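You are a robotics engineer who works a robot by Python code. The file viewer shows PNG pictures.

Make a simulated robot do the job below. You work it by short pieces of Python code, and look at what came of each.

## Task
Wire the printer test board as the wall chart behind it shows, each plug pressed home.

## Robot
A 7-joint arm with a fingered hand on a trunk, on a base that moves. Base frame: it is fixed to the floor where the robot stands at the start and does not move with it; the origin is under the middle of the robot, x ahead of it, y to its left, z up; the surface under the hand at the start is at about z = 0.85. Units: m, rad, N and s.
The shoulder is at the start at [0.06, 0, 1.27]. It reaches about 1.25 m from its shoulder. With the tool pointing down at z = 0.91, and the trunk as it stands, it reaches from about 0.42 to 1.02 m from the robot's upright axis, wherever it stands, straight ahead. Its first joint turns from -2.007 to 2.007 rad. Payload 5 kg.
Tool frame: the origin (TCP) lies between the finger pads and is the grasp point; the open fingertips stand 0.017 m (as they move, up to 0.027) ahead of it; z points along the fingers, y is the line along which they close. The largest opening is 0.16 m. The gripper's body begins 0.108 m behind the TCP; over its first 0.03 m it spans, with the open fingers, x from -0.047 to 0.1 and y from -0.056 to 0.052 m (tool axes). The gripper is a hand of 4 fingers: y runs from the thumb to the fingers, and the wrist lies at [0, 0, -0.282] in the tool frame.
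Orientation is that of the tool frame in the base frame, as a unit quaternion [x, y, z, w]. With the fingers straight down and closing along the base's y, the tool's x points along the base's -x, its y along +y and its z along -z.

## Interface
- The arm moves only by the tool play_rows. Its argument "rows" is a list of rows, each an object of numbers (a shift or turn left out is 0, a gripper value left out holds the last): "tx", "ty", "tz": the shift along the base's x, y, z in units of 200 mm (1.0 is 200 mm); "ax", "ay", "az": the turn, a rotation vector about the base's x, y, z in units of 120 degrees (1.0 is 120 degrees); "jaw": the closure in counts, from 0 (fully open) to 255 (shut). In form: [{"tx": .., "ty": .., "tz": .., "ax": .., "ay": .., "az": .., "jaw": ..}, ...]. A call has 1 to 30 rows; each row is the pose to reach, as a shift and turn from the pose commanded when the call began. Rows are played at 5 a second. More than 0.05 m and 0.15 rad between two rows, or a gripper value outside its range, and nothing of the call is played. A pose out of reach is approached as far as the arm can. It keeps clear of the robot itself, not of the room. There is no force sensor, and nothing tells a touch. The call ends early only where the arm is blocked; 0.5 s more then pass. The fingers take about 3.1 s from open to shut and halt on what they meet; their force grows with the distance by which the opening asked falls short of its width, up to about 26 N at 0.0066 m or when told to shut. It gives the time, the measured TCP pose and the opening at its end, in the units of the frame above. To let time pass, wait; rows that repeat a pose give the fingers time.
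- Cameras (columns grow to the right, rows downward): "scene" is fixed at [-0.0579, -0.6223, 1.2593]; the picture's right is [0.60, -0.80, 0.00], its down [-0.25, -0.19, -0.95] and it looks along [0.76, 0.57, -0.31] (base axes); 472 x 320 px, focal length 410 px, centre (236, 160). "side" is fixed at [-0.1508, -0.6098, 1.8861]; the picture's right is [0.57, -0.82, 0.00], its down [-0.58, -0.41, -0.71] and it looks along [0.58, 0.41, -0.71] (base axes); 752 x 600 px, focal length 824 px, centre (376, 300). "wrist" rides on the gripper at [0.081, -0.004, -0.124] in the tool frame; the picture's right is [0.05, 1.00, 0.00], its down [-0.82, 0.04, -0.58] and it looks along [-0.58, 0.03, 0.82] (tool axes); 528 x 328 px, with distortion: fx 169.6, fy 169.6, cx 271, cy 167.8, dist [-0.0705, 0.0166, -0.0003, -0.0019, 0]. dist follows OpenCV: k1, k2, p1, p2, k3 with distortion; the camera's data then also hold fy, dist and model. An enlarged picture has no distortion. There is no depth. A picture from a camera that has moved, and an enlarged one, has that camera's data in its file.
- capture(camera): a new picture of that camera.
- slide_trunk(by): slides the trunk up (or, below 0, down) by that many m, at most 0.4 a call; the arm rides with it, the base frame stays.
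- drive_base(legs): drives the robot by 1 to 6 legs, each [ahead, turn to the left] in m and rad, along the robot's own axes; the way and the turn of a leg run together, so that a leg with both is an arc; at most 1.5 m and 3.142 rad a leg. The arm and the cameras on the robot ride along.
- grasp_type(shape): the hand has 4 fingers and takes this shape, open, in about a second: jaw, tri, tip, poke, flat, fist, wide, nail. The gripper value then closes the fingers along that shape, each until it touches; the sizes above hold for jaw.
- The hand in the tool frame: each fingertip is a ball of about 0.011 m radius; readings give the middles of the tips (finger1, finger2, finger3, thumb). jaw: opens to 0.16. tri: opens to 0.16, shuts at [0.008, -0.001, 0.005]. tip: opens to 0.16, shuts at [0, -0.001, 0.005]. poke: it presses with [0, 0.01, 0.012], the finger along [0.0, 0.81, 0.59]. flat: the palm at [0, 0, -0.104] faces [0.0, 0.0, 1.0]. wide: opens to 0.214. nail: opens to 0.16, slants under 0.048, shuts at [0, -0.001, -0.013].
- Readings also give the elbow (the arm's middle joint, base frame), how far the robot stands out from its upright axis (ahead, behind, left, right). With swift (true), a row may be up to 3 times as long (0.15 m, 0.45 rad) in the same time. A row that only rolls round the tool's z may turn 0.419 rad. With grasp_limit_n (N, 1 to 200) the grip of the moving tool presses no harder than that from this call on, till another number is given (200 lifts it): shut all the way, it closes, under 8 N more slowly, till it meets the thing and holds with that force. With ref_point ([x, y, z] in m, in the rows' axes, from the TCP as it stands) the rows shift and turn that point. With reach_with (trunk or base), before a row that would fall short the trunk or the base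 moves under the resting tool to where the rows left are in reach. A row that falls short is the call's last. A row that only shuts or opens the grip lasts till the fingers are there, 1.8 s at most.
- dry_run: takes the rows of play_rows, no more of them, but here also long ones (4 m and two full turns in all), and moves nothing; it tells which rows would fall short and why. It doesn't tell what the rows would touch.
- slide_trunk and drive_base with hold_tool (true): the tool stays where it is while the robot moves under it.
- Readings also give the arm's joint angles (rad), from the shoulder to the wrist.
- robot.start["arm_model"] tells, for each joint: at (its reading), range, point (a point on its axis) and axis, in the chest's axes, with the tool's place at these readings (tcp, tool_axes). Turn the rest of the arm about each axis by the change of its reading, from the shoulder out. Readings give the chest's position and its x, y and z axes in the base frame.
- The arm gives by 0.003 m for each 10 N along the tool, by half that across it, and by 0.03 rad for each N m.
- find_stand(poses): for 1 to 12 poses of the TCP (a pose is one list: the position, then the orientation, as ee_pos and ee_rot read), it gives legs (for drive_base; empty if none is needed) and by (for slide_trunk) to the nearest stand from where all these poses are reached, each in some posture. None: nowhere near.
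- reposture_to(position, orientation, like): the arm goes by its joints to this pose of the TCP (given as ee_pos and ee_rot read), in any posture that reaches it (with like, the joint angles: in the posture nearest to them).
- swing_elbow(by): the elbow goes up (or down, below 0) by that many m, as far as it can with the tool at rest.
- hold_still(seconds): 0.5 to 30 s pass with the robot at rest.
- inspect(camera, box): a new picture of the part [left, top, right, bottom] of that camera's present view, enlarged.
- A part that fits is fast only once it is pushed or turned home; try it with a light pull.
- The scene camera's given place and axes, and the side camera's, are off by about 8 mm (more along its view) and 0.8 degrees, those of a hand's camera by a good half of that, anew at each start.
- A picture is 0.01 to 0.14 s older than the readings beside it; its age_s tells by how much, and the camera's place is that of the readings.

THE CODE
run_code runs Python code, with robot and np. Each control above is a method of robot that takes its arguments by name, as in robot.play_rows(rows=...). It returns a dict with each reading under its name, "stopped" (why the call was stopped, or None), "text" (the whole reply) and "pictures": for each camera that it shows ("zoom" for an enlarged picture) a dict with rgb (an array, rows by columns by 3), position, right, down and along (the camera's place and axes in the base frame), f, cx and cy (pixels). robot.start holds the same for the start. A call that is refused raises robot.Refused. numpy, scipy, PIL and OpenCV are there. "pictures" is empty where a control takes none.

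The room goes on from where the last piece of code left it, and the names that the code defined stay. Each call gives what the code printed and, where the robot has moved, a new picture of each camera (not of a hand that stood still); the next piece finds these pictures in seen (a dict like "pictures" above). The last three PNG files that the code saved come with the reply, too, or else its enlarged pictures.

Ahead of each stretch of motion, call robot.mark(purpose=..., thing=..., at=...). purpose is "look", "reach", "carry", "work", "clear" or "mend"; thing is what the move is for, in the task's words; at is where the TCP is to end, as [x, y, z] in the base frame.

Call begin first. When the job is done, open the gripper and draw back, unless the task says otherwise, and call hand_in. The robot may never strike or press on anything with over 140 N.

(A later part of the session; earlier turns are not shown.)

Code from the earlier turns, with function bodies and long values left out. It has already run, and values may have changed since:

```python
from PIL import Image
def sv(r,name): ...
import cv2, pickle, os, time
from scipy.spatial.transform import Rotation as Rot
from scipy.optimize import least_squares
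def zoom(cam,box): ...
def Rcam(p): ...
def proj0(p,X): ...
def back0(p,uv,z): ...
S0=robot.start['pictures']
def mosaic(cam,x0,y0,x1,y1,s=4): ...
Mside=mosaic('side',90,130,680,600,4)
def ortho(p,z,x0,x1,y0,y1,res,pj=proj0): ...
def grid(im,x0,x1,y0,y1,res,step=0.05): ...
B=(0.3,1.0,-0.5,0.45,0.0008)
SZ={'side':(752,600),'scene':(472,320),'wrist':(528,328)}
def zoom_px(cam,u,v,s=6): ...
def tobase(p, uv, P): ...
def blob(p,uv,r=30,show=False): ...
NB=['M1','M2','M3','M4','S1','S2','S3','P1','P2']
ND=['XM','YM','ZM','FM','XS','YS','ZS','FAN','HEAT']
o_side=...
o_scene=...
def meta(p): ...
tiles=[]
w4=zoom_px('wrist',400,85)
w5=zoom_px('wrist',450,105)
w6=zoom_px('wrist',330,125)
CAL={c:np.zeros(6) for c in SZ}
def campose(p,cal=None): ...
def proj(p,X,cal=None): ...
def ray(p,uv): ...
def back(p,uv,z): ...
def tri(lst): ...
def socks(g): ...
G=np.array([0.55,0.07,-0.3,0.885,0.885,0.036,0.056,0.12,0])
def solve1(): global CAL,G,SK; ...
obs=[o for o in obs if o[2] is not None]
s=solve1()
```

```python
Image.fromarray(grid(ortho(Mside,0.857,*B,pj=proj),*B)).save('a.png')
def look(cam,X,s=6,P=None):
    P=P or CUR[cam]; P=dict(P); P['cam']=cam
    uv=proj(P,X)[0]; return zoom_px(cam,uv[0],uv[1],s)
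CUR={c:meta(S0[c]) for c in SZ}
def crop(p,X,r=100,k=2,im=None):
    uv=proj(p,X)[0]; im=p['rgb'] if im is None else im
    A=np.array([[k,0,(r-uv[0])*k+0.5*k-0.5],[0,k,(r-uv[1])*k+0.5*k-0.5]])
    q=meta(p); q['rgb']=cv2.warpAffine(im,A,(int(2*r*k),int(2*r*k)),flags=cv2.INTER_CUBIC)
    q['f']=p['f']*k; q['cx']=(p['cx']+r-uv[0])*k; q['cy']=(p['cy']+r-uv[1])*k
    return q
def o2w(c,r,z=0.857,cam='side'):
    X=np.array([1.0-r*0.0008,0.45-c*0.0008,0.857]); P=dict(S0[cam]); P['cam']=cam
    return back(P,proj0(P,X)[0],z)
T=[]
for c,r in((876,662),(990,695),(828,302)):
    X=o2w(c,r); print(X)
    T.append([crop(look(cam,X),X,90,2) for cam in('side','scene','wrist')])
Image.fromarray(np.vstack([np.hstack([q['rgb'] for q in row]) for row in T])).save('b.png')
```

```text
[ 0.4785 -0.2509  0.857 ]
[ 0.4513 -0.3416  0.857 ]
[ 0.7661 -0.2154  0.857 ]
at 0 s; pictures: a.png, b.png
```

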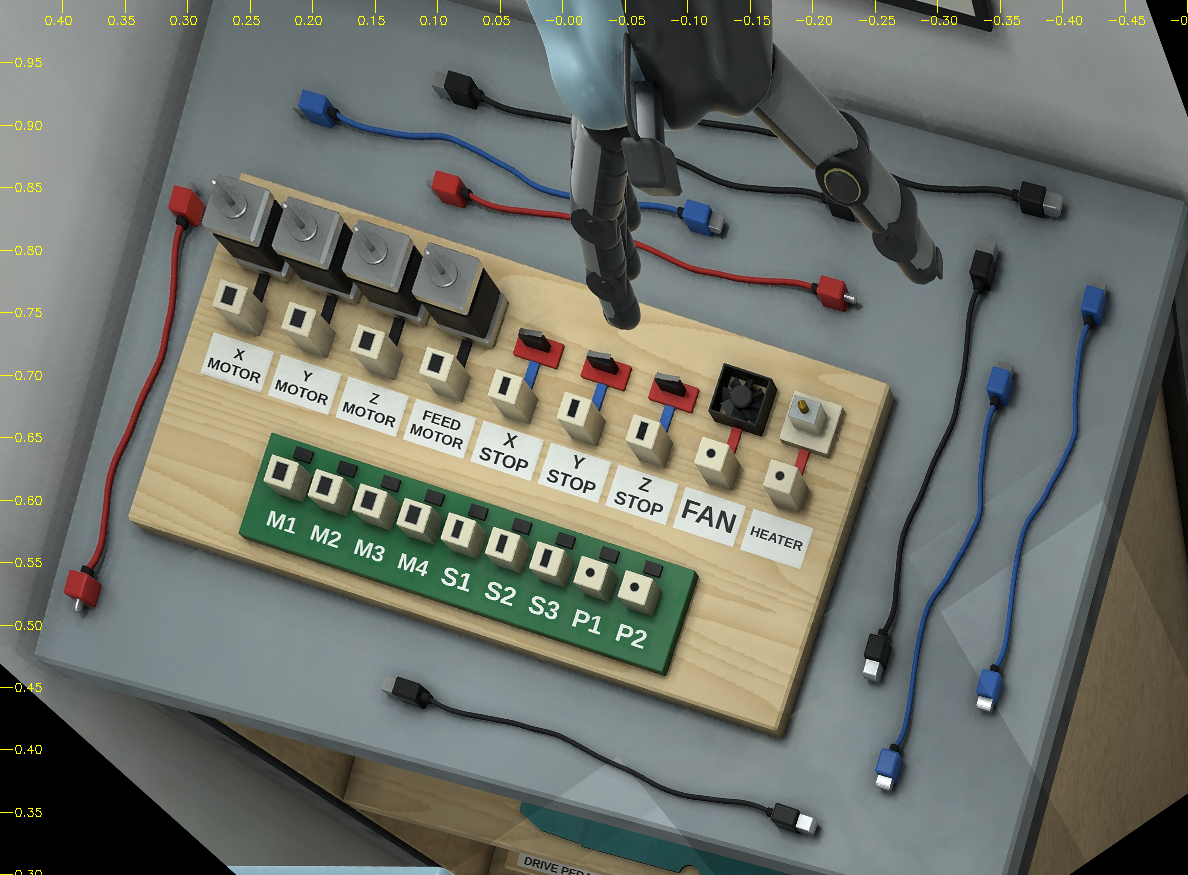

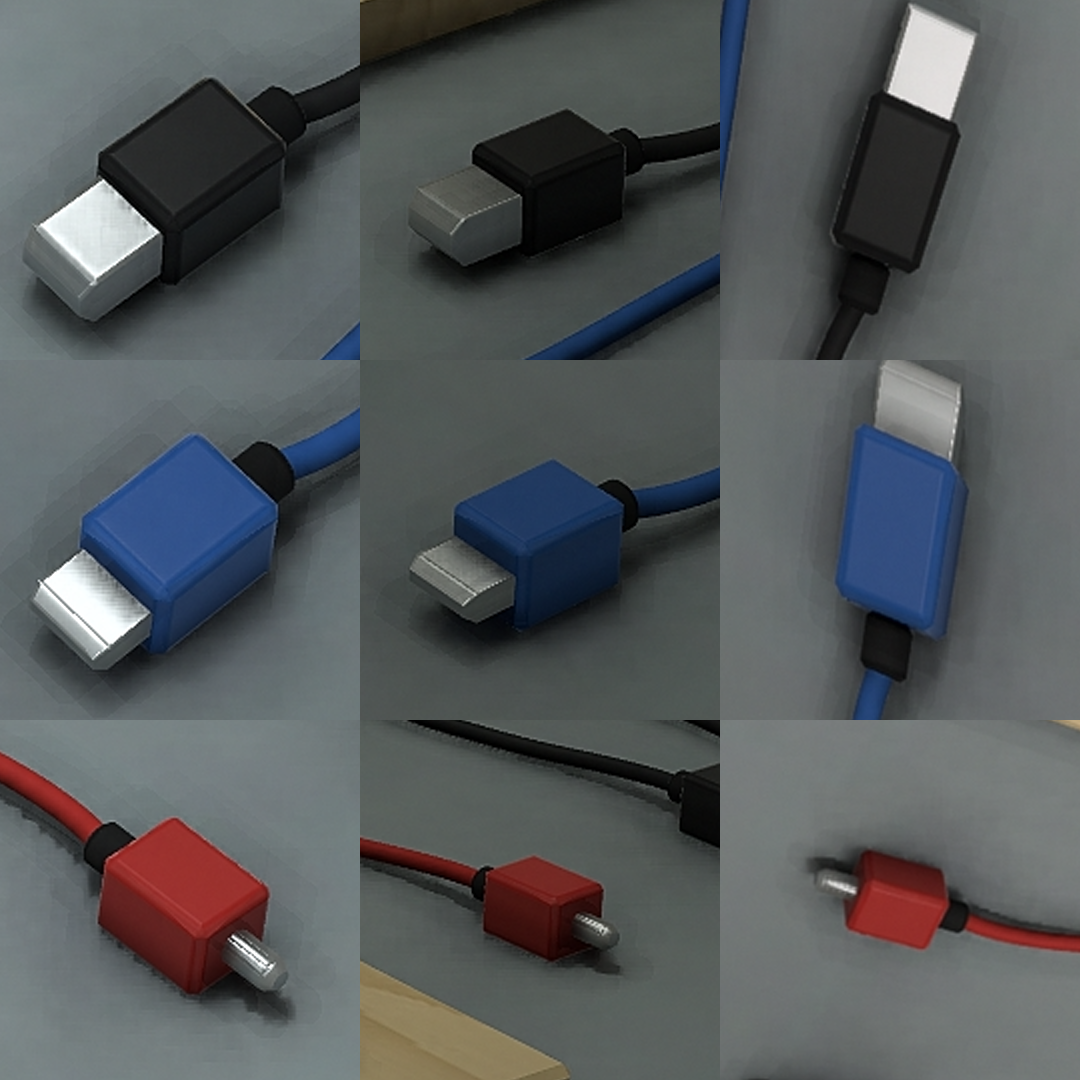

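```python
from scipy.spatial import ConvexHull
from scipy.ndimage import map_coordinates
import itertools
def cbox(L,W,H,c,x0=0):
    P=[]
    for s in itertools.product((-1,1),repeat=3):
        for k in range(3):
            h=np.array([L,W,H])/2-c; h[k]+=c; P.append(h*np.array(s)+[x0,0,0])
    return np.array(P)
def ring(x,r,n=16): a=np.arange(n)*2*np.pi/n; return np.c_[np.full(n,x),r*np.cos(a),r*np.sin(a)]
def rect(x,w,h): return np.array([[x,a*w/2,b*h/2] for a in(-1,1) for b in(-1,1)])
def parts(kind,d):
    L,W,H,Lt,Wt,Ht,cl,cw,ch=d
    body=cbox(L,W,H,0.0011)
    if kind=='r': t=np.vstack([ring(L/2,Wt/2),ring(L/2+Lt-cl,Wt/2),ring(L/2+Lt,Wt/2-cw)])
    else: t=np.vstack([rect(L/2,Wt,Ht),rect(L/2+Lt-cl,Wt,Ht),rect(L/2+Lt,Wt-2*cw,Ht-2*ch)])
    boot=np.vstack([ring(-L/2,0.0035),ring(-L/2-0.006,0.0035)])
    return [body,t,boot]
DIM={'k':np.array([22,16,14,14,13,8,2,.3,1.5])*1e-3,'b':np.array([22,18,14,11,14,5,2,.3,1.2])*1e-3,'r':np.array([21,17,17,11,5,5,1.5,1,1])*1e-3}
def hidden(X,o,eq,eps=1e-4):
    D=X-o; t0=np.zeros(len(X)); t1=np.ones(len(X))
    for e in eq:
        a=D@e[:3]; b=-(o@e[:3]+e[3]+eps)
        with np.errstate(divide='ignore',invalid='ignore'): t=b/a
        t1=np.where(a>0,np.minimum(t1,t),t1); t0=np.where(a<0,np.maximum(t0,t),t0)
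    return t0<t1
def samples(p,PW,occ=(),step=3,use=(0,1)):
    o,_=campose(p); out=[]; eqs=[ConvexHull(P).equations for P in PW]
    for i in use:
        P=PW[i]; uv=proj(p,P); h=ConvexHull(uv).vertices
        for a,b in zip(h,np.roll(h,-1)):
            l=np.linalg.norm(uv[b]-uv[a])
            if l<2*step: continue
            t=(uv[b]-uv[a])/l; n=np.array([t[1],-t[0]]); m=int(l/step); s=(np.arange(m)+0.5)/m
            X=P[a]+(P[b]-P[a])*s[:,None]; ok=np.ones(m,bool)
            for j,eq in enumerate(eqs):
                if j!=i: ok&=~hidden(X,o,eq,-1e-4 if j==0 else 1e-4)
            for c,r in occ:
                D=X-o; tt=np.clip(((c-o)@D.T)/(D*D).sum(1),0,1); ok&=np.linalg.norm(o+D*tt[:,None]-c,axis=1)>r
            out+=[(i,a,b,ss,n[0],n[1]) for ss in s[ok]]
    return np.array(out).reshape(-1,6)
def spts(S,PW):
    off=np.cumsum([0]+[len(P) for P in PW]); A=np.vstack(PW); i=S[:,0].astype(int)
    a=A[off[i]+S[:,1].astype(int)]; b=A[off[i]+S[:,2].astype(int)]; return a+(b-a)*S[:,3:4]
def feat(p):
    if '_f' not in p: p['_f']=cv2.GaussianBlur(np.sqrt(p['rgb'].astype(np.float32)+8)*16,(0,0),0.8*p.get('k',1))
    return p['_f']
def edges(p,uv,n,rng):
    F=feat(p); ts=np.arange(-rng-1,rng+1.01,0.5); t=np.c_[-n[:,1],n[:,0]]; V=0
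    for w in(-1.5,0,1.5):
        Q=uv[:,None]+n[:,None]*ts[None,:,None]+w*t[:,None]-0.5
        V=V+np.stack([map_coordinates(F[...,c],[Q[...,1],Q[...,0]],order=1,mode='nearest') for c in range(3)],-1)/3
    g=np.linalg.norm(V[:,4:]-V[:,:-4],axis=-1); tt=ts[2:-2]
    sc=np.minimum(g,60+0.2*g)*np.exp(-0.5*(tt/(rng*0.9))**2); k=np.clip(sc.argmax(1),1,len(tt)-2); I=np.arange(len(k))
    for _ in range(3): k=np.clip(k+(g[I,np.minimum(k+1,len(tt)-1)]>g[I,k])*1-(g[I,k-1]>g[I,k])*1,1,len(tt)-2)
    a,b,c=g[I,k-1],g[I,k],g[I,k+1]; d=np.clip(0.5*(a-c)/np.minimum(a-2*b+c,-1e-6),-1,1)
    ins=(uv[:,0]>3)&(uv[:,1]>3)&(uv[:,0]<F.shape[1]-3)&(uv[:,1]<F.shape[0]-3)
    return tt[k]+0.5*d,np.clip((b-5)/20,0,1)*ins
def fitmodel(views,model,v0,sig,rngs=(14,10,7,5,3,2.5,2.5),occ=(),use=(0,1),vp=None):
    v=np.array(v0,float); sig=np.array(sig,float); vp=np.array(v0 if vp is None else vp,float)
    for rng in rngs:
        PW=model(v); D=[]
        for p in views:
            S=samples(p,PW,occ,use=use)
            if len(S)==0: continue
            uv=proj(p,spts(S,PW)); d,w=edges(p,uv,S[:,4:],rng); D.append((p,S,uv+S[:,4:]*d[:,None],w))
        def f(u):
            PW=model(vp+u*sig); r=[]
            for p,S,tg,w in D:
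                e=((proj(p,spts(S,PW))-tg)*S[:,4:]).sum(1); c=max(0.8,rng*0.3)
                r.append(w*np.sign(e)*c*np.sqrt(np.log1p((e/c)**2))/1.5)
            return np.concatenate(r+[u])
        s=least_squares(f,(v-vp)/sig,max_nfev=12); v=vp+s.x*sig
    inl=[]
    for p,S,tg,w in D:
        e=((proj(p,spts(S,model(v)))-tg)*S[:,4:]).sum(1); inl.append((int(len(e)),round(float(((abs(e)<1)&(w>0.3)).mean()),2)))
    return v,np.sqrt(np.diag(np.linalg.inv(s.jac.T@s.jac)))*sig,inl
def place(kind,c,R,d=None): return [P@R.T+c for P in parts(kind,DIM[kind] if d is None else d)]
def draw(p,PW,X,r=90,k=2,occ=(),col=(255,255,0)):
    q=crop(p,X,r,k); im=q['rgb'].copy()
    S=samples(q,PW,occ,step=4,use=range(len(PW)))
    if len(S):
        for u in proj(q,spts(S,PW)): cv2.circle(im,(int(u[0]),int(u[1])),0,col,-1)
    return im
def Rz(a): return Rot.from_euler('z',a).as_matrix()
def Ry(a): return Rot.from_euler('y',a).as_matrix()
def Rx(a): return Rot.from_euler('x',a).as_matrix()
T=[]
for kind,(c,r),yaw in(('k',(877,650),168),('b',(989,685),169),('r',(832,293),-102)):
    X=np.array([1.0-r*0.0008,0.45-c*0.0008,0.857]); vs=[look(cam,X) for cam in('side','scene','wrist')]
    m=lambda v:place(kind,v[:3],Rz(v[3])@Ry(v[4])@Rx(v[5]),v[6:])
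    v,sd,inl=fitmodel(vs,m,np.r_[X,np.radians(yaw),0,0,DIM[kind]],[.005]*3+[.2,.03,.03]+[.002]*6+[.0005]*3)
    print(kind,v[:3],np.degrees(v[3:6]),v[6:]*1e3,inl); DIM[kind]=v[6:]
    T.append(np.hstack([draw(p,m(v),v[:3]) for p in vs]))
Image.fromarray(np.vstack(T)).save('a.png')
```

```text
k [ 0.4795 -0.2517  0.8563] [164.7056   0.6294   0.0639] [19.9727 14.5593 13.8618 11.2927 10.3153  8.8712  1.9388  0.0596  1.0267] [(117, 0.68), (91, 0.76), (103, 0.97)]
b [ 0.4509 -0.3413  0.8563] [165.1173  -0.4019  -0.1025] [20.1391 14.8018 14.0077  8.9256 11.4078  4.7916  2.015   0.4602  1.444 ] [(118, 0.95), (96, 0.9), (117, 0.88)]
r [ 0.7671 -0.2156  0.8549] [-107.398    -0.1898    0.1559] [20.1333 14.97   13.6863 11.0041  4.1575  5.      1.4997  1.      1.    ] [(94, 0.85), (61, 0.87), (57, 0.6)]
at 0 s; pictures: a.png
```

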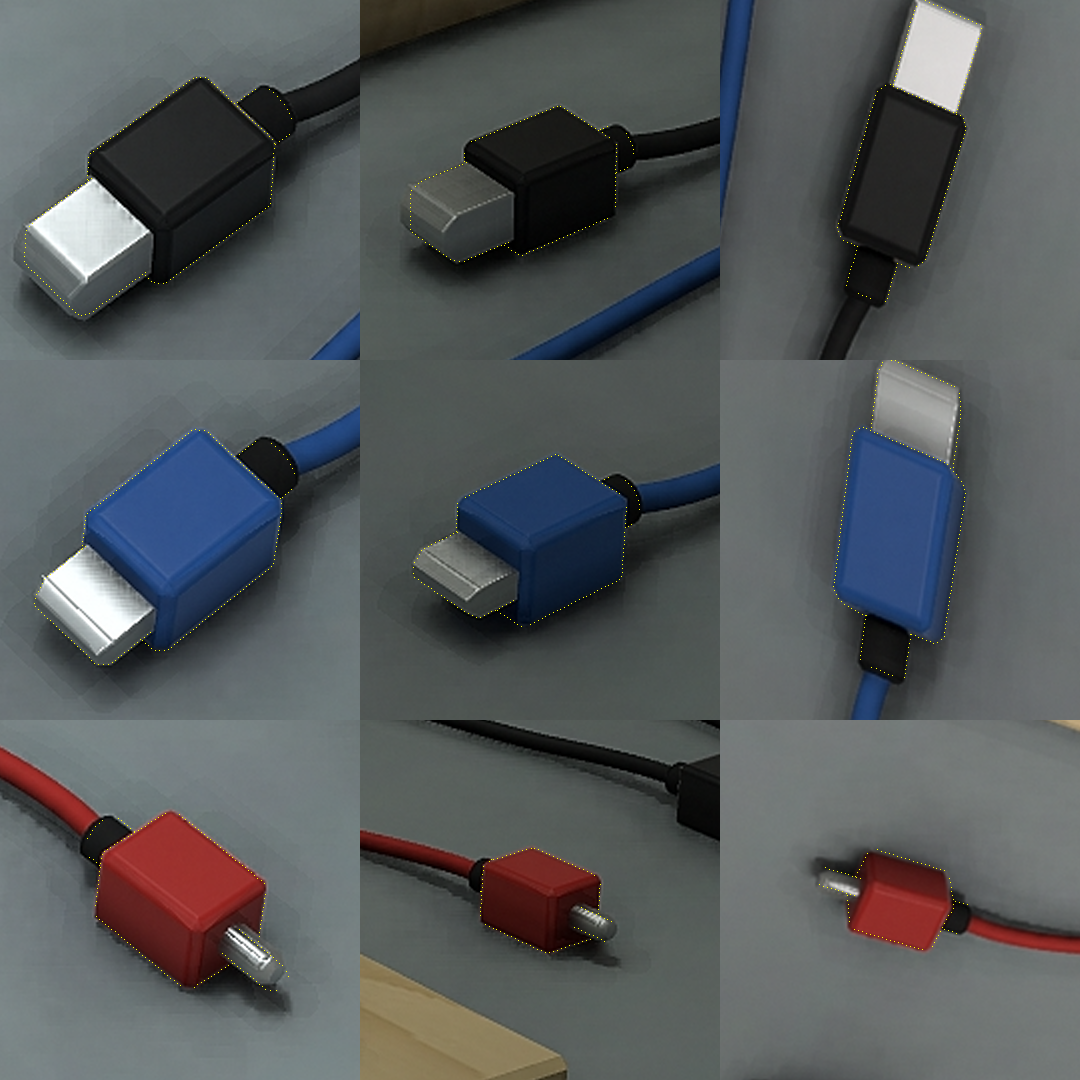

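```python
def frame():
    global U,V,O,RB
    th=G[2]; U=np.array([np.cos(th),np.sin(th),0]); V=np.array([-np.sin(th),np.cos(th),0]); O=np.array([G[0],G[1],0]); RB=Rz(th)
frame(); Z=np.array([0,0,1.])
def b2w(u,v,z): return O+U*u+V*v+Z*z
def w2b(X): return (np.array(X)-O)@RB
za=zoom('side',[255,180,380,280]); zb=zoom('scene',[150,120,240,180]); zc=zoom('side',[350,270,500,390])
Image.fromarray(za['rgb']).save('a.png'); Image.fromarray(cv2.resize(zb['rgb'],None,fx=2,fy=2,interpolation=cv2.INTER_CUBIC)).save('b.png')
zd=zoom('side',[60,0,752,552]); 
im=cv2.resize(S0['scene']['rgb'],None,fx=2,fy=2,interpolation=cv2.INTER_CUBIC); Image.fromarray(np.clip(im*1.5,0,255).astype(np.uint8)).save('c.png')
```

```text
at 0 s; pictures: a.png, b.png, c.png
```

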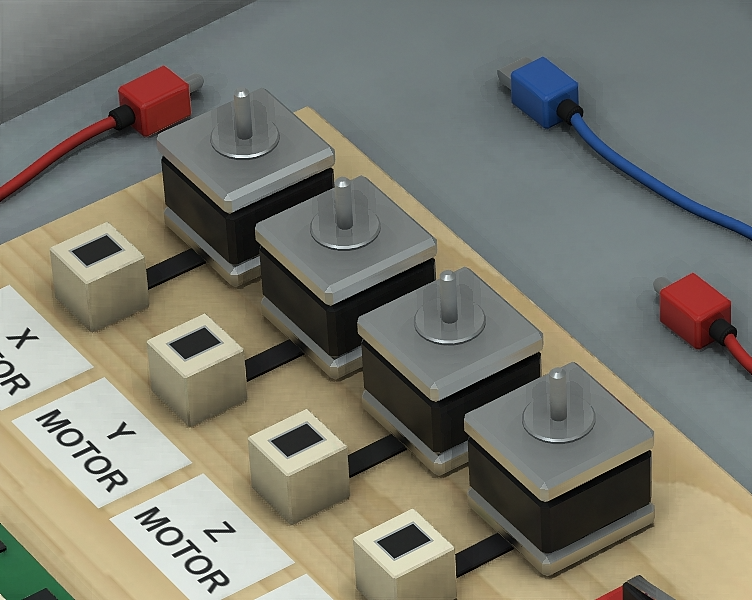

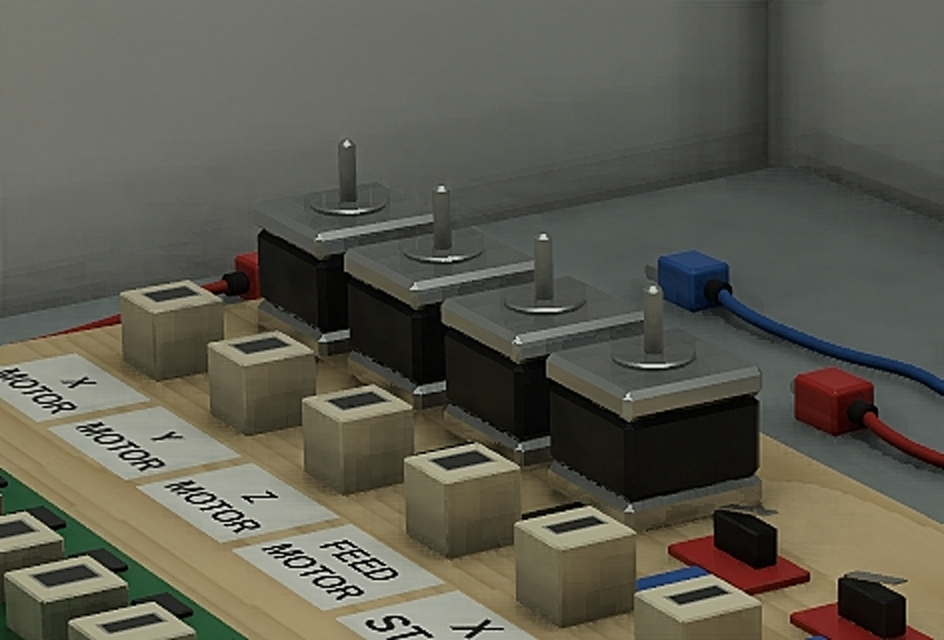

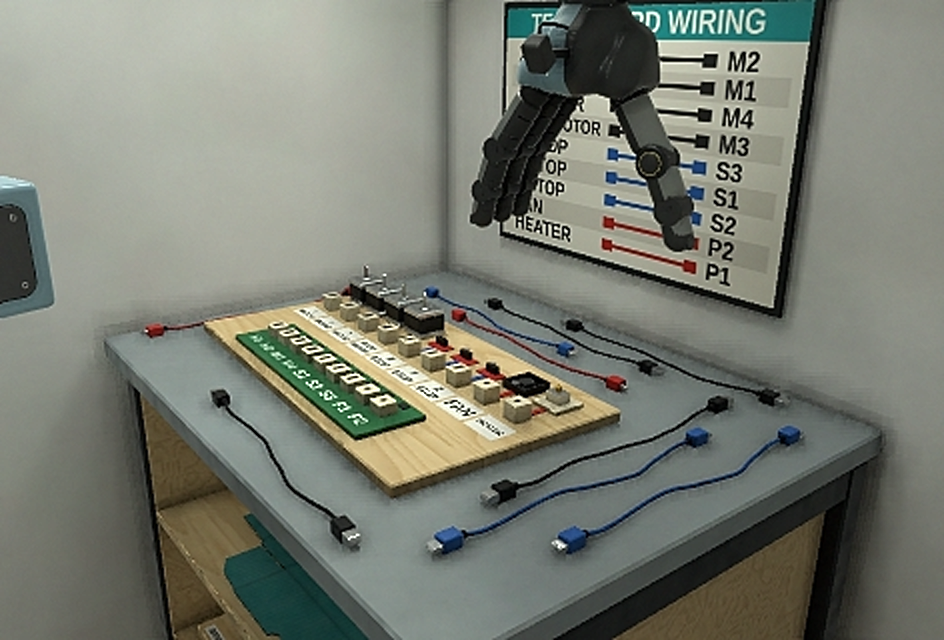

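```python
def t2(a,b): 
    X,e=tri([(za,a),(zb,np.array(b)/2)]); return w2b(X),np.round(e,4)
print('shaft',t2((557,372),(653,287)),t2((241,93),(347,141)))
print('motor corner',t2((546,487),(627,396)),t2((465,425),(547,355)),t2((654,425),(761,368)))
Ps=dict(meta(S0['side']),cam='side'); Pc=dict(meta(S0['scene']),cam='scene'); Pw=dict(meta(S0['wrist']),cam='wrist')
def tt(a,b): 
    X,e=tri([(Ps,a),(Pc,np.array(b)/2)]); return X,w2b(X),np.round(e,4)
print('chart BL',tt((400,145),(500,235))); print('chart BR',tt((609,282),(780,317)))
print('table corners',[back(Ps,p,0.849) for p in((103,274),(352,152),(664,369),(393,597))])
print('board',[w2b(back(Ps,p,0.861)) for p in((177,256),(307,198),(492,362),(348,451))])
print('wall corner rays',ray(Ps,(351,100)),ray(Pc,(447/2,100)))
print('shelf',[ray(Ps,p) for p in((685,50),(705,28))])
PL={}
init={'K1a':('k',(408,691),75),'K1b':('k',(786,817),-105),'K2a':('k',(877,650),165),'K2b':('k',(983,270),-15),'K3a':('k',(462,90),75),'K4b':('k',(1033,200),-105),
'B1a':('b',(888,765),165),'B1b':('b',(999,386),-15),'B2a':('b',(989,685),165),'B2b':('b',(1093,304),-15),'B3a':('b',(316,108),75),'B3b':('b',(697,216),-105),
'R1a':('r',(449,189),75),'R1b':('r',(832,293),-105),'R2a':('r',(82,587),165),'R2b':('r',(185,205),-15)}
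init={k:(a,np.array([1.0-r*0.0008,0.45-c*0.0008,0.856]),y) for k,(a,(c,r),y) in init.items()}
init['K3b']=('k',back(Pc,(649/2,367/2),0.856),-105); init['K4a']=('k',back(Pc,(574/2,325/2),0.856),75)
DIM['k']=np.array([20,15,14,12,11,8.5,2,.3,1.3])*1e-3; DIM['b']=np.array([20,15,14,9,11.6,4.7,2,.4,1.3])*1e-3; DIM['r']=np.array([20,15,14,11,4.2,4.2,1.5,.8,.8])*1e-3
T=[]
for n,(kind,X,yaw) in init.items():
    cams=['scene'] if n in('K3b','K4a') else (['side'] if n=='R2b' else ['side','scene'])
    vs=[look(c,X) for c in cams]
    m=lambda v:place(kind,v[:3],Rz(v[3]))
    v,sd,inl=fitmodel(vs,m,np.r_[X,np.radians(yaw)],[.005,.005,.001 if len(vs)==2 else 1e-5,.2],use=(0,))
    PL[n]=v; print(n,v[:3],np.degrees(v[3]).round(1),w2b(v[:3]),inl); T.append(draw(vs[0],m(v),v[:3],90,1))
Image.fromarray(np.vstack([np.hstack(T[i:i+6]) for i in(0,6,12)])).save('a.png')
```

```text
shaft (array([0.1749, 0.0566, 0.9216]), array([0.0001, 0.0001])) (array([0.1743, 0.2243, 0.9222]), array([0.0002, 0.0002]))
motor corner (array([0.1547, 0.036 , 0.9015]), array([0.0003, 0.0003])) (array([0.151 , 0.0708, 0.9035]), array([0.0003, 0.0003])) (array([0.1977, 0.04  , 0.8999]), array([0.0002, 0.0002]))
chart BL (array([1.0202, 0.1377, 0.9404]), array([0.4181, 0.2131, 0.9404]), array([0.0003, 0.0003]))
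chart BR (array([ 0.8877, -0.3633,  0.939 ]), array([ 0.4478, -0.3043,  0.939 ]), array([0.0002, 0.0002]))
table corners [array([0.4811, 0.432 , 0.849 ]), array([1.0524, 0.2802, 0.849 ]), array([ 0.8439, -0.4976,  0.849 ]), array([ 0.2692, -0.3462,  0.849 ])]
board [array([-0.0596,  0.274 ,  0.861 ]), array([0.229 , 0.2714, 0.861 ]), array([ 0.2263, -0.27  ,  0.861 ]), array([-0.0626, -0.2673,  0.861 ])]
wall corner rays (array([-0.1448, -0.6017,  1.8841]), array([ 0.6875,  0.5061, -0.5208])) (array([-0.0649, -0.6267,  1.2531]), array([ 0.7637,  0.6174, -0.1886]))
shelf [(array([-0.1448, -0.6017,  1.8841]), array([ 0.8757,  0.1901, -0.4439])), (array([-0.1448, -0.6017,  1.8841]), array([ 0.8893,  0.1791, -0.4208]))]
K1a [0.4458 0.1213 0.8572] 70.3 [-0.1228  0.0191  0.8572] [(71, 0.9), (54, 0.8)]
K1b [ 0.3455 -0.18    0.8572] -109.6 [-0.1246 -0.2985  0.8572] [(82, 0.9), (59, 0.81)]
K2a [ 0.4796 -0.2516  0.8562] 165.8 [ 0.0251 -0.3249  0.8562] [(75, 0.67), (57, 0.86)]
K2b [ 0.7861 -0.3354  0.8546] -13.8 [ 0.3425 -0.3094  0.8546] [(72, 0.74), (54, 0.93)]
K3a [0.9306 0.0818 0.8546] 72.7 [0.3503 0.1321 0.8546] [(61, 1.0), (37, 1.0)]
K4b [ 0.8432 -0.3759  0.8541] -104.6 [ 0.4094 -0.3301  0.8541] [(65, 0.82), (48, 0.88)]
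B1a [ 0.3874 -0.2614  0.857 ] 164.0 [-0.0595 -0.3628  0.857 ] [(80, 0.8), (68, 0.84)]
B1b [ 0.6927 -0.3493  0.855 ] -15.9 [ 0.258  -0.3516  0.855 ] [(75, 0.87), (56, 0.95)]
B2a [ 0.4509 -0.3414  0.8564] 164.9 [ 0.0258 -0.4192  0.8564] [(83, 0.93), (67, 0.94)]
B2b [ 0.7578 -0.4242  0.8544] -14.5 [ 0.3432 -0.4025  0.8544] [(74, 0.91), (60, 0.82)]
B3a [0.915  0.1975 0.855 ] 73.7 [0.2995 0.2373 0.855 ] [(60, 0.98), (34, 0.97)]
B3b [ 0.8277 -0.1083  0.8548] -106.5 [ 0.3115 -0.0806  0.8548] [(61, 0.89), (43, 0.98)]
R1a [0.8505 0.0912 0.8551] 74.4 [0.2713 0.1162 0.8551] [(63, 1.0), (39, 1.0)]
R1b [ 0.7671 -0.2155  0.8549] -106.0 [ 0.2872 -0.2013  0.8549] [(73, 0.99), (50, 0.92)]
R2a [0.5294 0.384  0.8572] 164.9 [-0.1249  0.2947  0.8572] [(70, 0.9), (44, 0.98)]
R2b [0.8361 0.3019 0.856 ] -15.5 [0.1921 0.312  0.856 ] [(61, 0.75)]
K3b [ 0.8364 -0.2248  0.856 ] -109.1 [ 0.356  -0.1886  0.856 ] [(42, 0.9)]
K4a [ 0.9159 -0.0698  0.856 ] 74.1 [ 0.3834 -0.0166  0.856 ] [(40, 0.95)]
at 0 s; pictures: a.png
```

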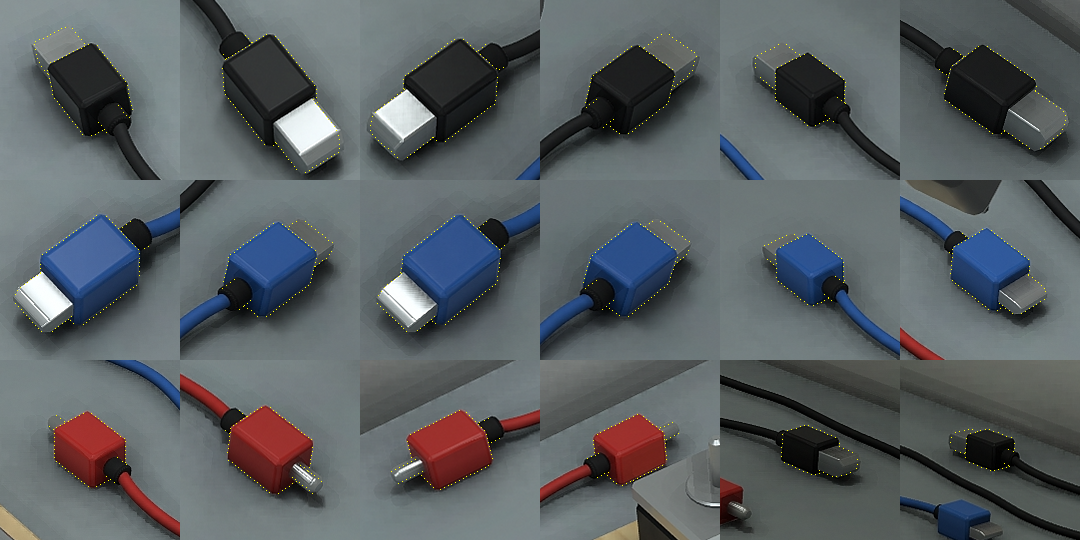

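```python
robot.mark(purpose='reach',thing='black lead plug',at=[0.3455,-0.18,0.861])
LOG=[]
def upd(r):
    global ST
    ST=r; LOG.append({k:v for k,v in r.items() if k not in('pictures','text')})
    for c,p in r.get('pictures',{}).items():
        if c in SZ: CUR[c]=meta(p)
    return r
def show(r=None):
    r=r or ST
    print('t',r['clock'],'stop',r['stopped'],'pos',r['ee_pos'],'rot',r['ee_rot'],'gap',r['finger_gap']); print(' tips',r['fingertips']); print(' q',r['joint angles'],'elbow',r['elbow'])
r=upd(robot.grasp_type(shape='tip')); print(r['text'])
h1=zoom('scene',[215,0,375,140]); h2=zoom('side',[370,150,600,350])
Image.fromarray(cv2.resize(np.clip(h1['rgb']*1.8,0,255).astype(np.uint8),None,fx=2,fy=2)).save('a.png'); Image.fromarray(h2['rgb']).save('b.png')
```

```text
clock: 0.9
ee_pos: [0.5796, -0.2661, 1.097]
ee_rot: [0.0, 1.0, 0.0, 0.0]
finger_gap: 0.1601
shape: tip
fingertips: [[0.0305, 0.1231, -0.0142], [-0.0004, 0.0906, 0.0066], [-0.0294, 0.1234, -0.0146], [-0.0008, -0.0928, 0.0035]]
joint angles: [0.826, 0.478, 0.431, 1.993, -0.293, 0.73, -1.787]
elbow: [0.2525, -0.1806, 1.697]
trunk travel left (down, up): [-0.625, 0.365]
robot x, y, heading: [0.0005, -0.0035, 0.001]
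stands out: [0.642, 0.31, 0.35, 0.376]
chest position: [-0.0012, -0.0001, 1.2687]
chest axes: [[1.0, 0.0, -0.0001], [0.0, 1.0, 0.0001], [0.0001, -0.0001, 1.0]]
at 1 s; pictures: scene, wrist, side, a.png, b.png
```

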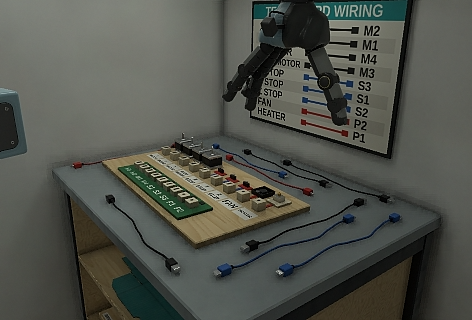

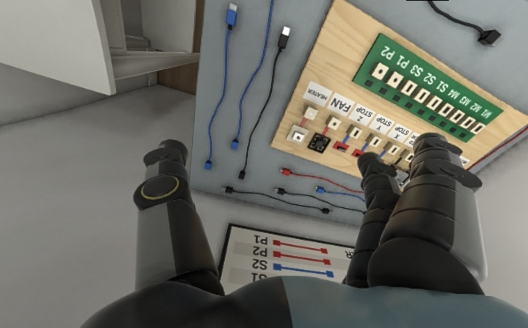

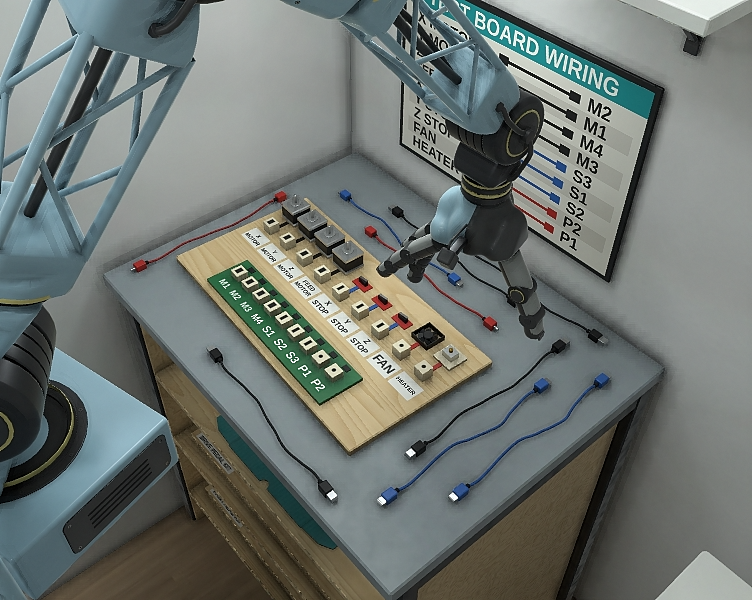

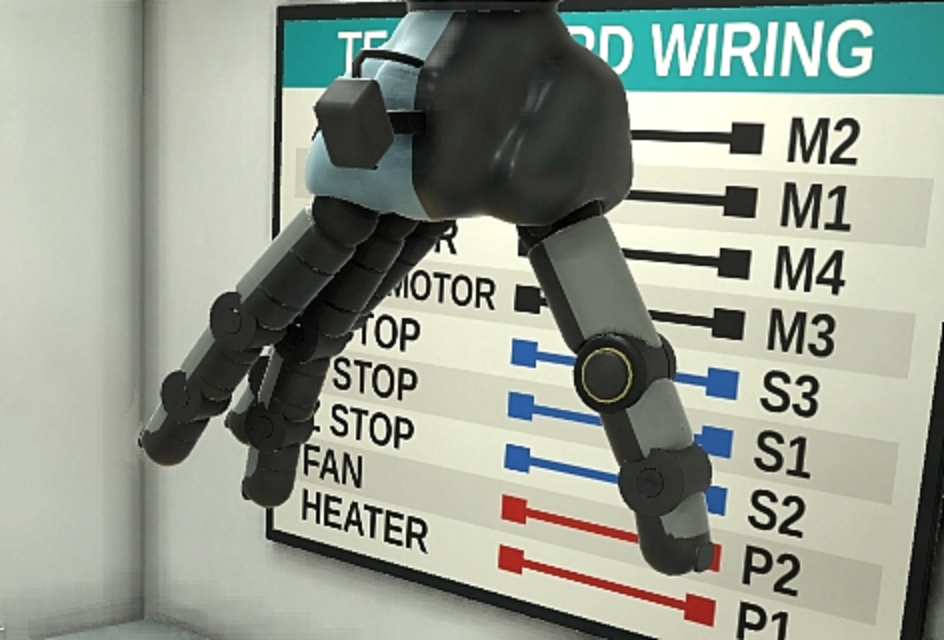

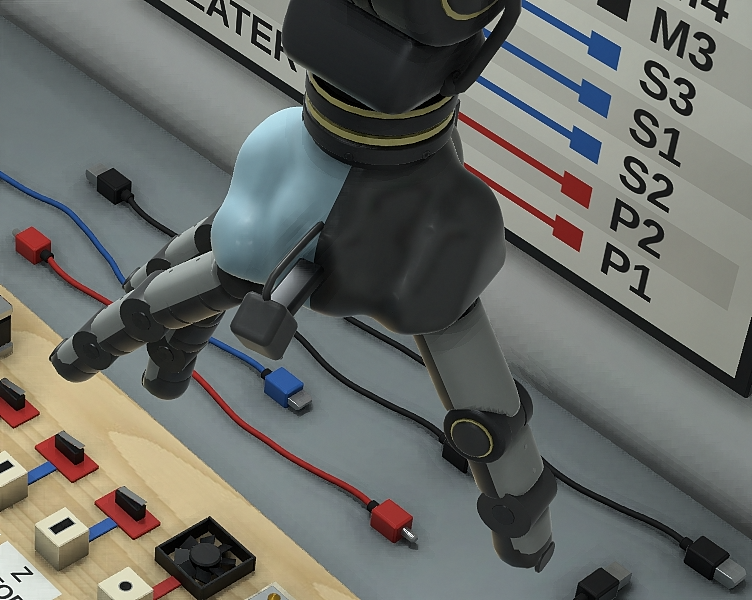

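```python
from scipy.spatial.transform import Slerp
from scipy.interpolate import CubicSpline
CMD=[np.array([0.5787,-0.2673,1.097]),Rot.from_quat([0,1,0,0]).as_matrix()]; JAW=0
def jawc(gap): return float(np.clip(255*(1-gap/0.16),0,255))
def rv(R): return Rot.from_matrix(R).as_rotvec()
def rm(v): return Rot.from_rotvec(v).as_matrix()
def dense(way,blend=0.5,n=400):
    # way: list of (p,R); corner-rounded dense path
    P=np.array([w[0] for w in way]); Q=[Rot.from_matrix(w[1]).as_quat() for w in way]
    for i in range(1,len(Q)):
        if Q[i]@Q[i-1]<0: Q[i]=-Q[i]
    X=np.c_[P,np.array(Q)]
    def dist(a,b): return np.hypot(np.linalg.norm(a[:3]-b[:3]),0.6*np.linalg.norm(a[3:]-b[3:]))
    pts=[X[0]]
    for i in range(1,len(X)-1):
        d0,d1=dist(X[i],X[i-1]),dist(X[i],X[i+1]); r=min(d0,d1)*blend
        a=X[i]+(X[i-1]-X[i])*r/max(d0,1e-9); b=X[i]+(X[i+1]-X[i])*r/max(d1,1e-9)
        pts+=list(np.linspace(pts[-1],a,40))[1:]
        pts+=[(1-t)**2*a+2*t*(1-t)*X[i]+t*t*b for t in np.linspace(0,1,30)[1:]]
    pts+=list(np.linspace(pts[-1],X[-1],40))[1:]
    pts=np.array(pts); pts[:,3:]/=np.linalg.norm(pts[:,3:],axis=1)[:,None]; return pts
def timed(way,vs=0.04,ws=0.135,blend=0.5,ease=2.0,nmin=1):
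    D=dense(way,blend); dp=np.linalg.norm(np.diff(D[:,:3],axis=0),axis=1); da=2*np.linalg.norm(np.diff(D[:,3:],axis=0),axis=1)
    s=np.r_[0,np.cumsum(np.maximum(dp/vs,da/ws)+1e-9)]; S=s[-1]
    n=max(int(np.ceil(S+ease)),nmin); e=min(ease,n/2); t=np.linspace(0,n,n*20+1)
    vel=np.minimum(1,np.minimum(t,n-t)/e+1e-9) if e>0 else np.ones_like(t); c=np.r_[0,np.cumsum((vel[1:]+vel[:-1])/2)]; c=c/c[-1]*S
    out=[]
    for si in c[20::20]:
        x=np.array([np.interp(si,s,D[:,k]) for k in range(7)]); out.append((x[:3],Rot.from_quat(x[3:]).as_matrix()))
    return out
def mkrows(poses,base,jaws=None):
    rows=[]; prev=np.zeros(3)
    for i,(p,R) in enumerate(poses):
        d=(p-base[0])/0.2; a=rv(R@base[1].T); n=np.linalg.norm(a)
        if n>1e-6:
            alt=a-a/n*2*np.pi
            if np.linalg.norm(alt-prev)<np.linalg.norm(a-prev): a=alt
        prev=a; a=a/(2*np.pi/3)
        row=dict(tx=float(d[0]),ty=float(d[1]),tz=float(d[2]),ax=float(a[0]),ay=float(a[1]),az=float(a[2]))
        if jaws is not None and jaws[i] is not None: row['jaw']=float(jaws[i])
        rows.append(row)
    return rows
def play(poses,jaws=None,**kw):
    global CMD,JAW
    if jaws is not None and np.isscalar(jaws): jaws=[jaws]*len(poses)
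    k=int(np.ceil(len(poses)/30)); m=int(np.ceil(len(poses)/k))
    for i in range(0,len(poses),m):
        ps=poses[i:i+m]; js=None if jaws is None else jaws[i:i+m]
        r=upd(robot.play_rows(rows=mkrows(ps,CMD,js),**kw)); CMD=[ps[-1][0].copy(),ps[-1][1].copy()]
        LOG[-1]['cmd']=CMD; LOG[-1]['wr']=CUR['wrist']
        if js is not None and js[-1] is not None: JAW=js[-1]
        if r['stopped']: print('STOPPED',r['text']); return r
    return r
def go(way,jaw=None,vs=0.04,ws=0.135,blend=0.5,ease=2.0,nmin=1,**kw):
    return play(timed([tuple(CMD)]+list(way),vs,ws,blend,ease,nmin),jaw,**kw)
def dry(way,blend=0.5):
    ps=timed([tuple(CMD)]+list(way),0.04,0.135,blend,0)
    idx=np.unique(np.linspace(0,len(ps)-1,min(30,len(ps))).round().astype(int))
    r=robot.dry_run(rows=mkrows([ps[i] for i in idx],CMD)); print(len(ps),'rows:',r['text']); return r
def Rpick(yaw,th,up=True,roll=0.0):
    a=np.array([np.cos(yaw),np.sin(yaw),0]); z=a*np.sin(th)-Z*np.cos(th); x=(a*np.cos(th)+Z*np.sin(th))*(1 if up else -1)
    R=np.c_[x,np.cross(z,x),z]
    return R@Rx(roll)
v=PL['K1b']; Rg=Rpick(v[3],np.radians(45)); pg=np.array([v[0],v[1],0.865])
Rins=np.c_[-V,-U,-Z]; Rins=Rins@Ry(np.radians(-45)); print(Rins.T@V, Rins.T@Z)
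dry([(pg+Z*0.05,Rg),(pg,Rg)])
dry([(pg+Z*0.05,Rg),(pg,Rg),(pg+Z*0.1,Rg),(SK['M1']+Z*0.1,Rins),(SK['M1']+Z*0.01,Rins)])
```

```text
[-0.7071  0.      0.7071] [-0.7071  0.     -0.7071]
12 rows: every row is in reach
fingertips at the last pose, as now bent (base frame): [[0.227, -0.149, 0.896], [0.26, -0.154, 0.86], [0.241, -0.109, 0.854], [0.433, -0.214, 0.862]]
27 rows: every row is in reach
fingertips at the last pose, as now bent (base frame): [[0.476, 0.211, 0.885], [0.519, 0.235, 0.891], [0.489, 0.252, 0.928], [0.692, 0.177, 0.894]]
at 1 s; pictures: scene, wrist, side
```

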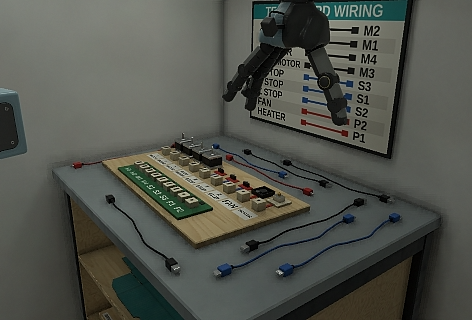

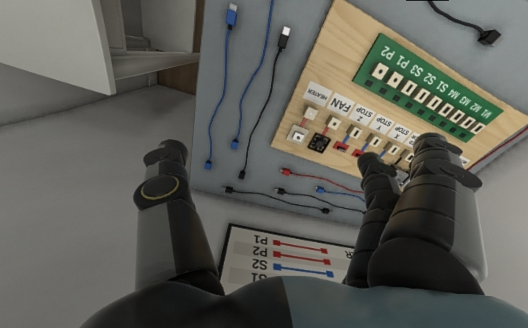

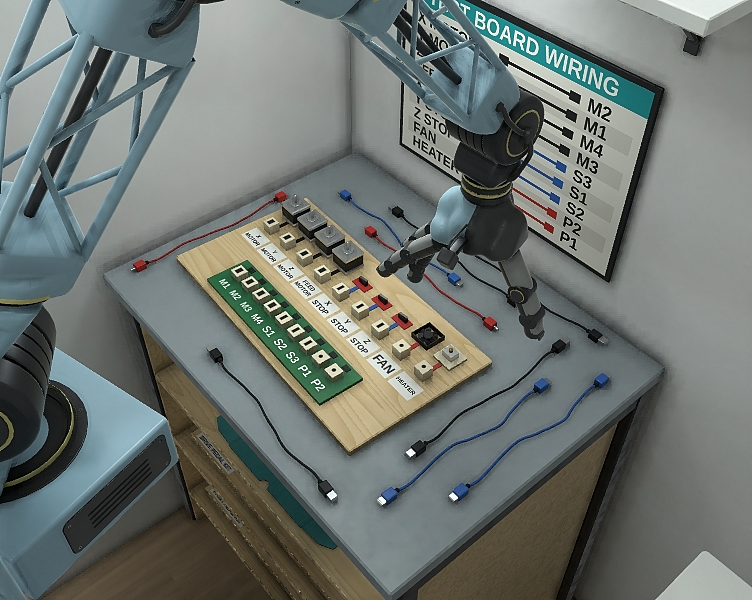

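```python
robot.mark(purpose='reach',thing='black lead, first plug',at=pg.tolist())
go([(pg+Z*0.04,Rg)],jaw=jawc(0.030),ease=3); show()
def camtool(p=None):
    p=p or CUR['wrist']; return CMD[1].T@(p['position']-CMD[0]), np.degrees(rv((CMD[1].T@Rcam(p))@RWC0.T))
RWC0=Rot.from_quat([0,1,0,0]).as_matrix().T@Rcam(S0['wrist'])
print(CMD[0],camtool(),np.degrees(rv(Rot.from_quat(ST['ee_rot']).as_matrix()@CMD[1].T)))
Image.fromarray(cv2.resize(zoom('scene',[240,0,420,165])['rgb'],None,fx=2,fy=2)).save('a.png')
Image.fromarray(zoom('side',[390,0,670,290])['rgb']).save('b.png')
Image.fromarray(cv2.resize(zoom('scene',[60,130,300,320])['rgb'],None,fx=2,fy=2)).save('c.png')
```

```text
t 4.2 stop None pos [0.3464, -0.1795, 0.9045] rot [-0.532, 0.756, -0.222, -0.31] gap 0.0307
 tips [[0.0305, 0.1219, -0.0129], [0.0001, 0.0247, 0.0063], [-0.0297, 0.1225, -0.013], [0.0004, -0.0275, 0.0039]]
 q [0.098, 0.857, 0.117, 2.496, -1.461, 0.826, -1.255] elbow [0.462, -0.0344, 1.5636]
[ 0.3455 -0.18    0.905 ] (array([ 0.2484, -0.1738, -0.1989]), array([-27.5645, -39.0835,  66.5465])) [ 0.0502 -0.3721  0.0182]
at 4 s; pictures: scene, wrist, side, a.png, b.png, c.png
```

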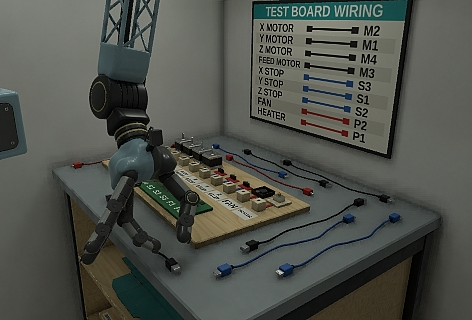

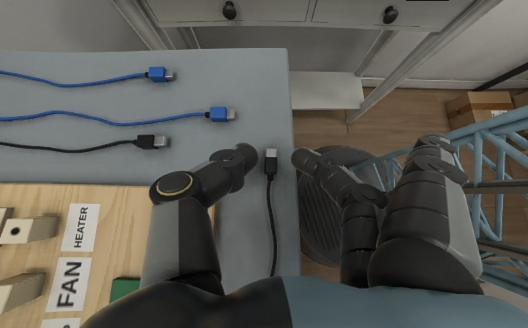

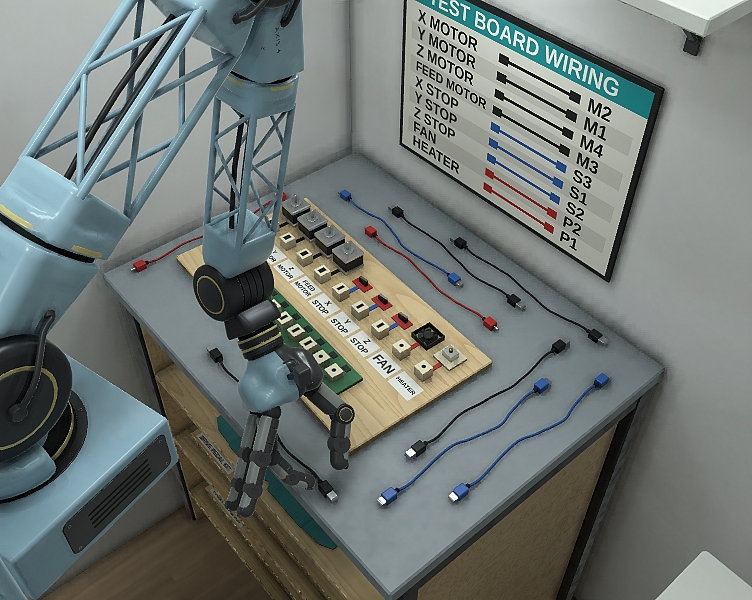

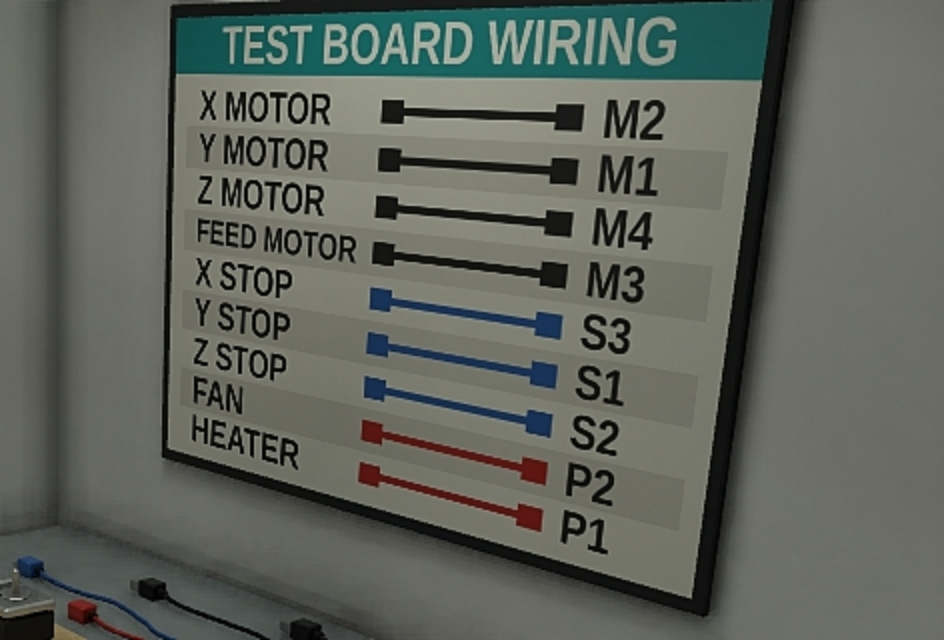

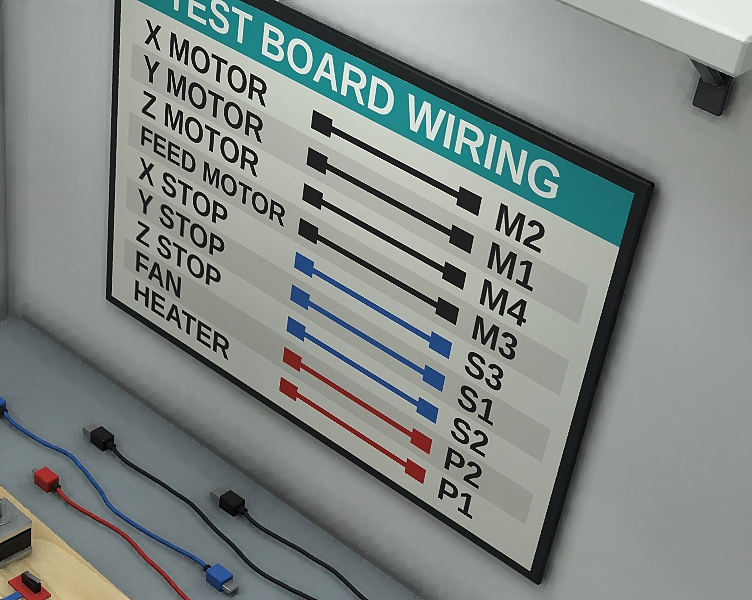

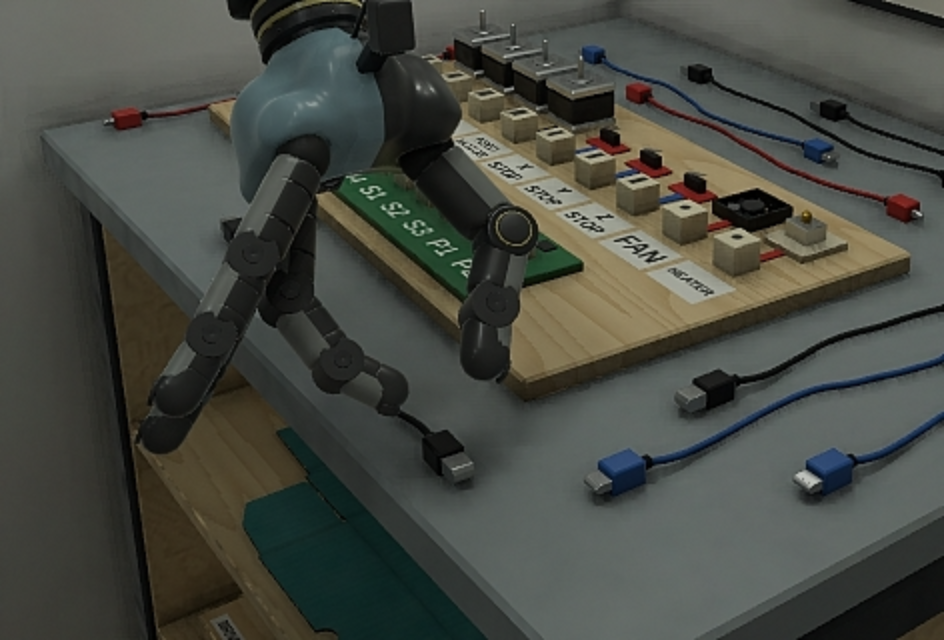

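```python
def cap(cam='wrist'):
    r=robot.capture(camera=cam); p=dict(r['pictures'][cam]); p['cam']=cam; CUR[cam]=meta(p); return p
def meta(p): return {k:v for k,v in p.items() if k not in('rgb','_f')}
cap(); print(camtool())
def shift2d(p,kind,v,rngs=(14,8,5,3,2.5,2.5),occ=()):
    o,R=campose(p); m=lambda w:place(kind,v[:3]+R[:,0]*w[0]+R[:,1]*w[1],Rz(v[3]))
    w,sd,inl=fitmodel([p],m,[0,0],[.005,.005],rngs,occ=occ,use=(0,))
    X=v[:3]+R[:,0]*w[0]+R[:,1]*w[1]; return proj(p,X)[0],inl[0],draw(p,m(w),X,90,1)
pobs=[]; T=[]
def vis(cam,X,m=12):
    p=dict(CUR[cam],cam=cam); o,R=campose(p); uv=proj(p,X)[0]; c=(X-o)@R
    return c[2]>0 and np.hypot(c[0],c[1])/c[2]<1.9 and m<uv[0]<SZ[cam][0]-m and m<uv[1]<SZ[cam][1]-m
for n in ['K1b','K2a','B1a','B2a']:
    for cam in('wrist','side','scene'):
        p=look(cam,PL[n][:3],6 if cam!='wrist' else 5); uv,inl,im=shift2d(p,n[0].lower(),PL[n]); print(n,cam,uv-proj(p,PL[n][:3])[0],inl); pobs.append((n,meta(p),uv)); T.append(im)
for n in ['K2b','K3a','K4a','K3b','K4b','B1b','B2b','B3a','B3b','R1a','R1b','R2a']:
    for cam in('side','scene'):
        p=look(cam,PL[n][:3]); uv,inl,im=shift2d(p,n[0].lower(),PL[n]); pobs.append((n,meta(p),uv)); T.append(im)
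Image.fromarray(np.vstack([np.hstack(T[i:i+6]) for i in range(0,36,6)])).save('a.png')
p=look('wrist',SK['HEAT']); q=proj(p,SK['HEAT'])[0]; b=blob(p,q,70); print(q,b); Image.fromarray(p['rgb']).save('b.png'); pH=(p,b)
```

```text
(array([ 0.0821, -0.0046, -0.1249]), array([ 0.1447, -0.2119,  0.1106]))
K1b wrist [ -1.489  -12.5796] (88, 0.85)
K1b side [-0.6889  0.877 ] (82, 0.65)
K1b scene [-0.1976 -0.0392] (59, 0.64)
K2a wrist [  0.1914 -14.8402] (86, 0.66)
K2a side [-0.1759  0.2845] (75, 0.65)
K2a scene [-0.2845 -0.1179] (57, 0.86)
B1a wrist [-0.6316 -9.5936] (76, 0.93)
B1a side [-0.0603 -0.1325] (80, 0.93)
B1a scene [-0.1971 -0.1176] (68, 0.87)
B2a wrist [ -0.2955 -11.3655] (76, 0.75)
B2a side [ 0.0188 -0.1816] (83, 0.94)
B2a scene [-0.2379 -0.1458] (67, 0.94)
[ 96.9337 163.2703] [ 89.7916 139.8151]
at 4 s; pictures: a.png, b.png
```

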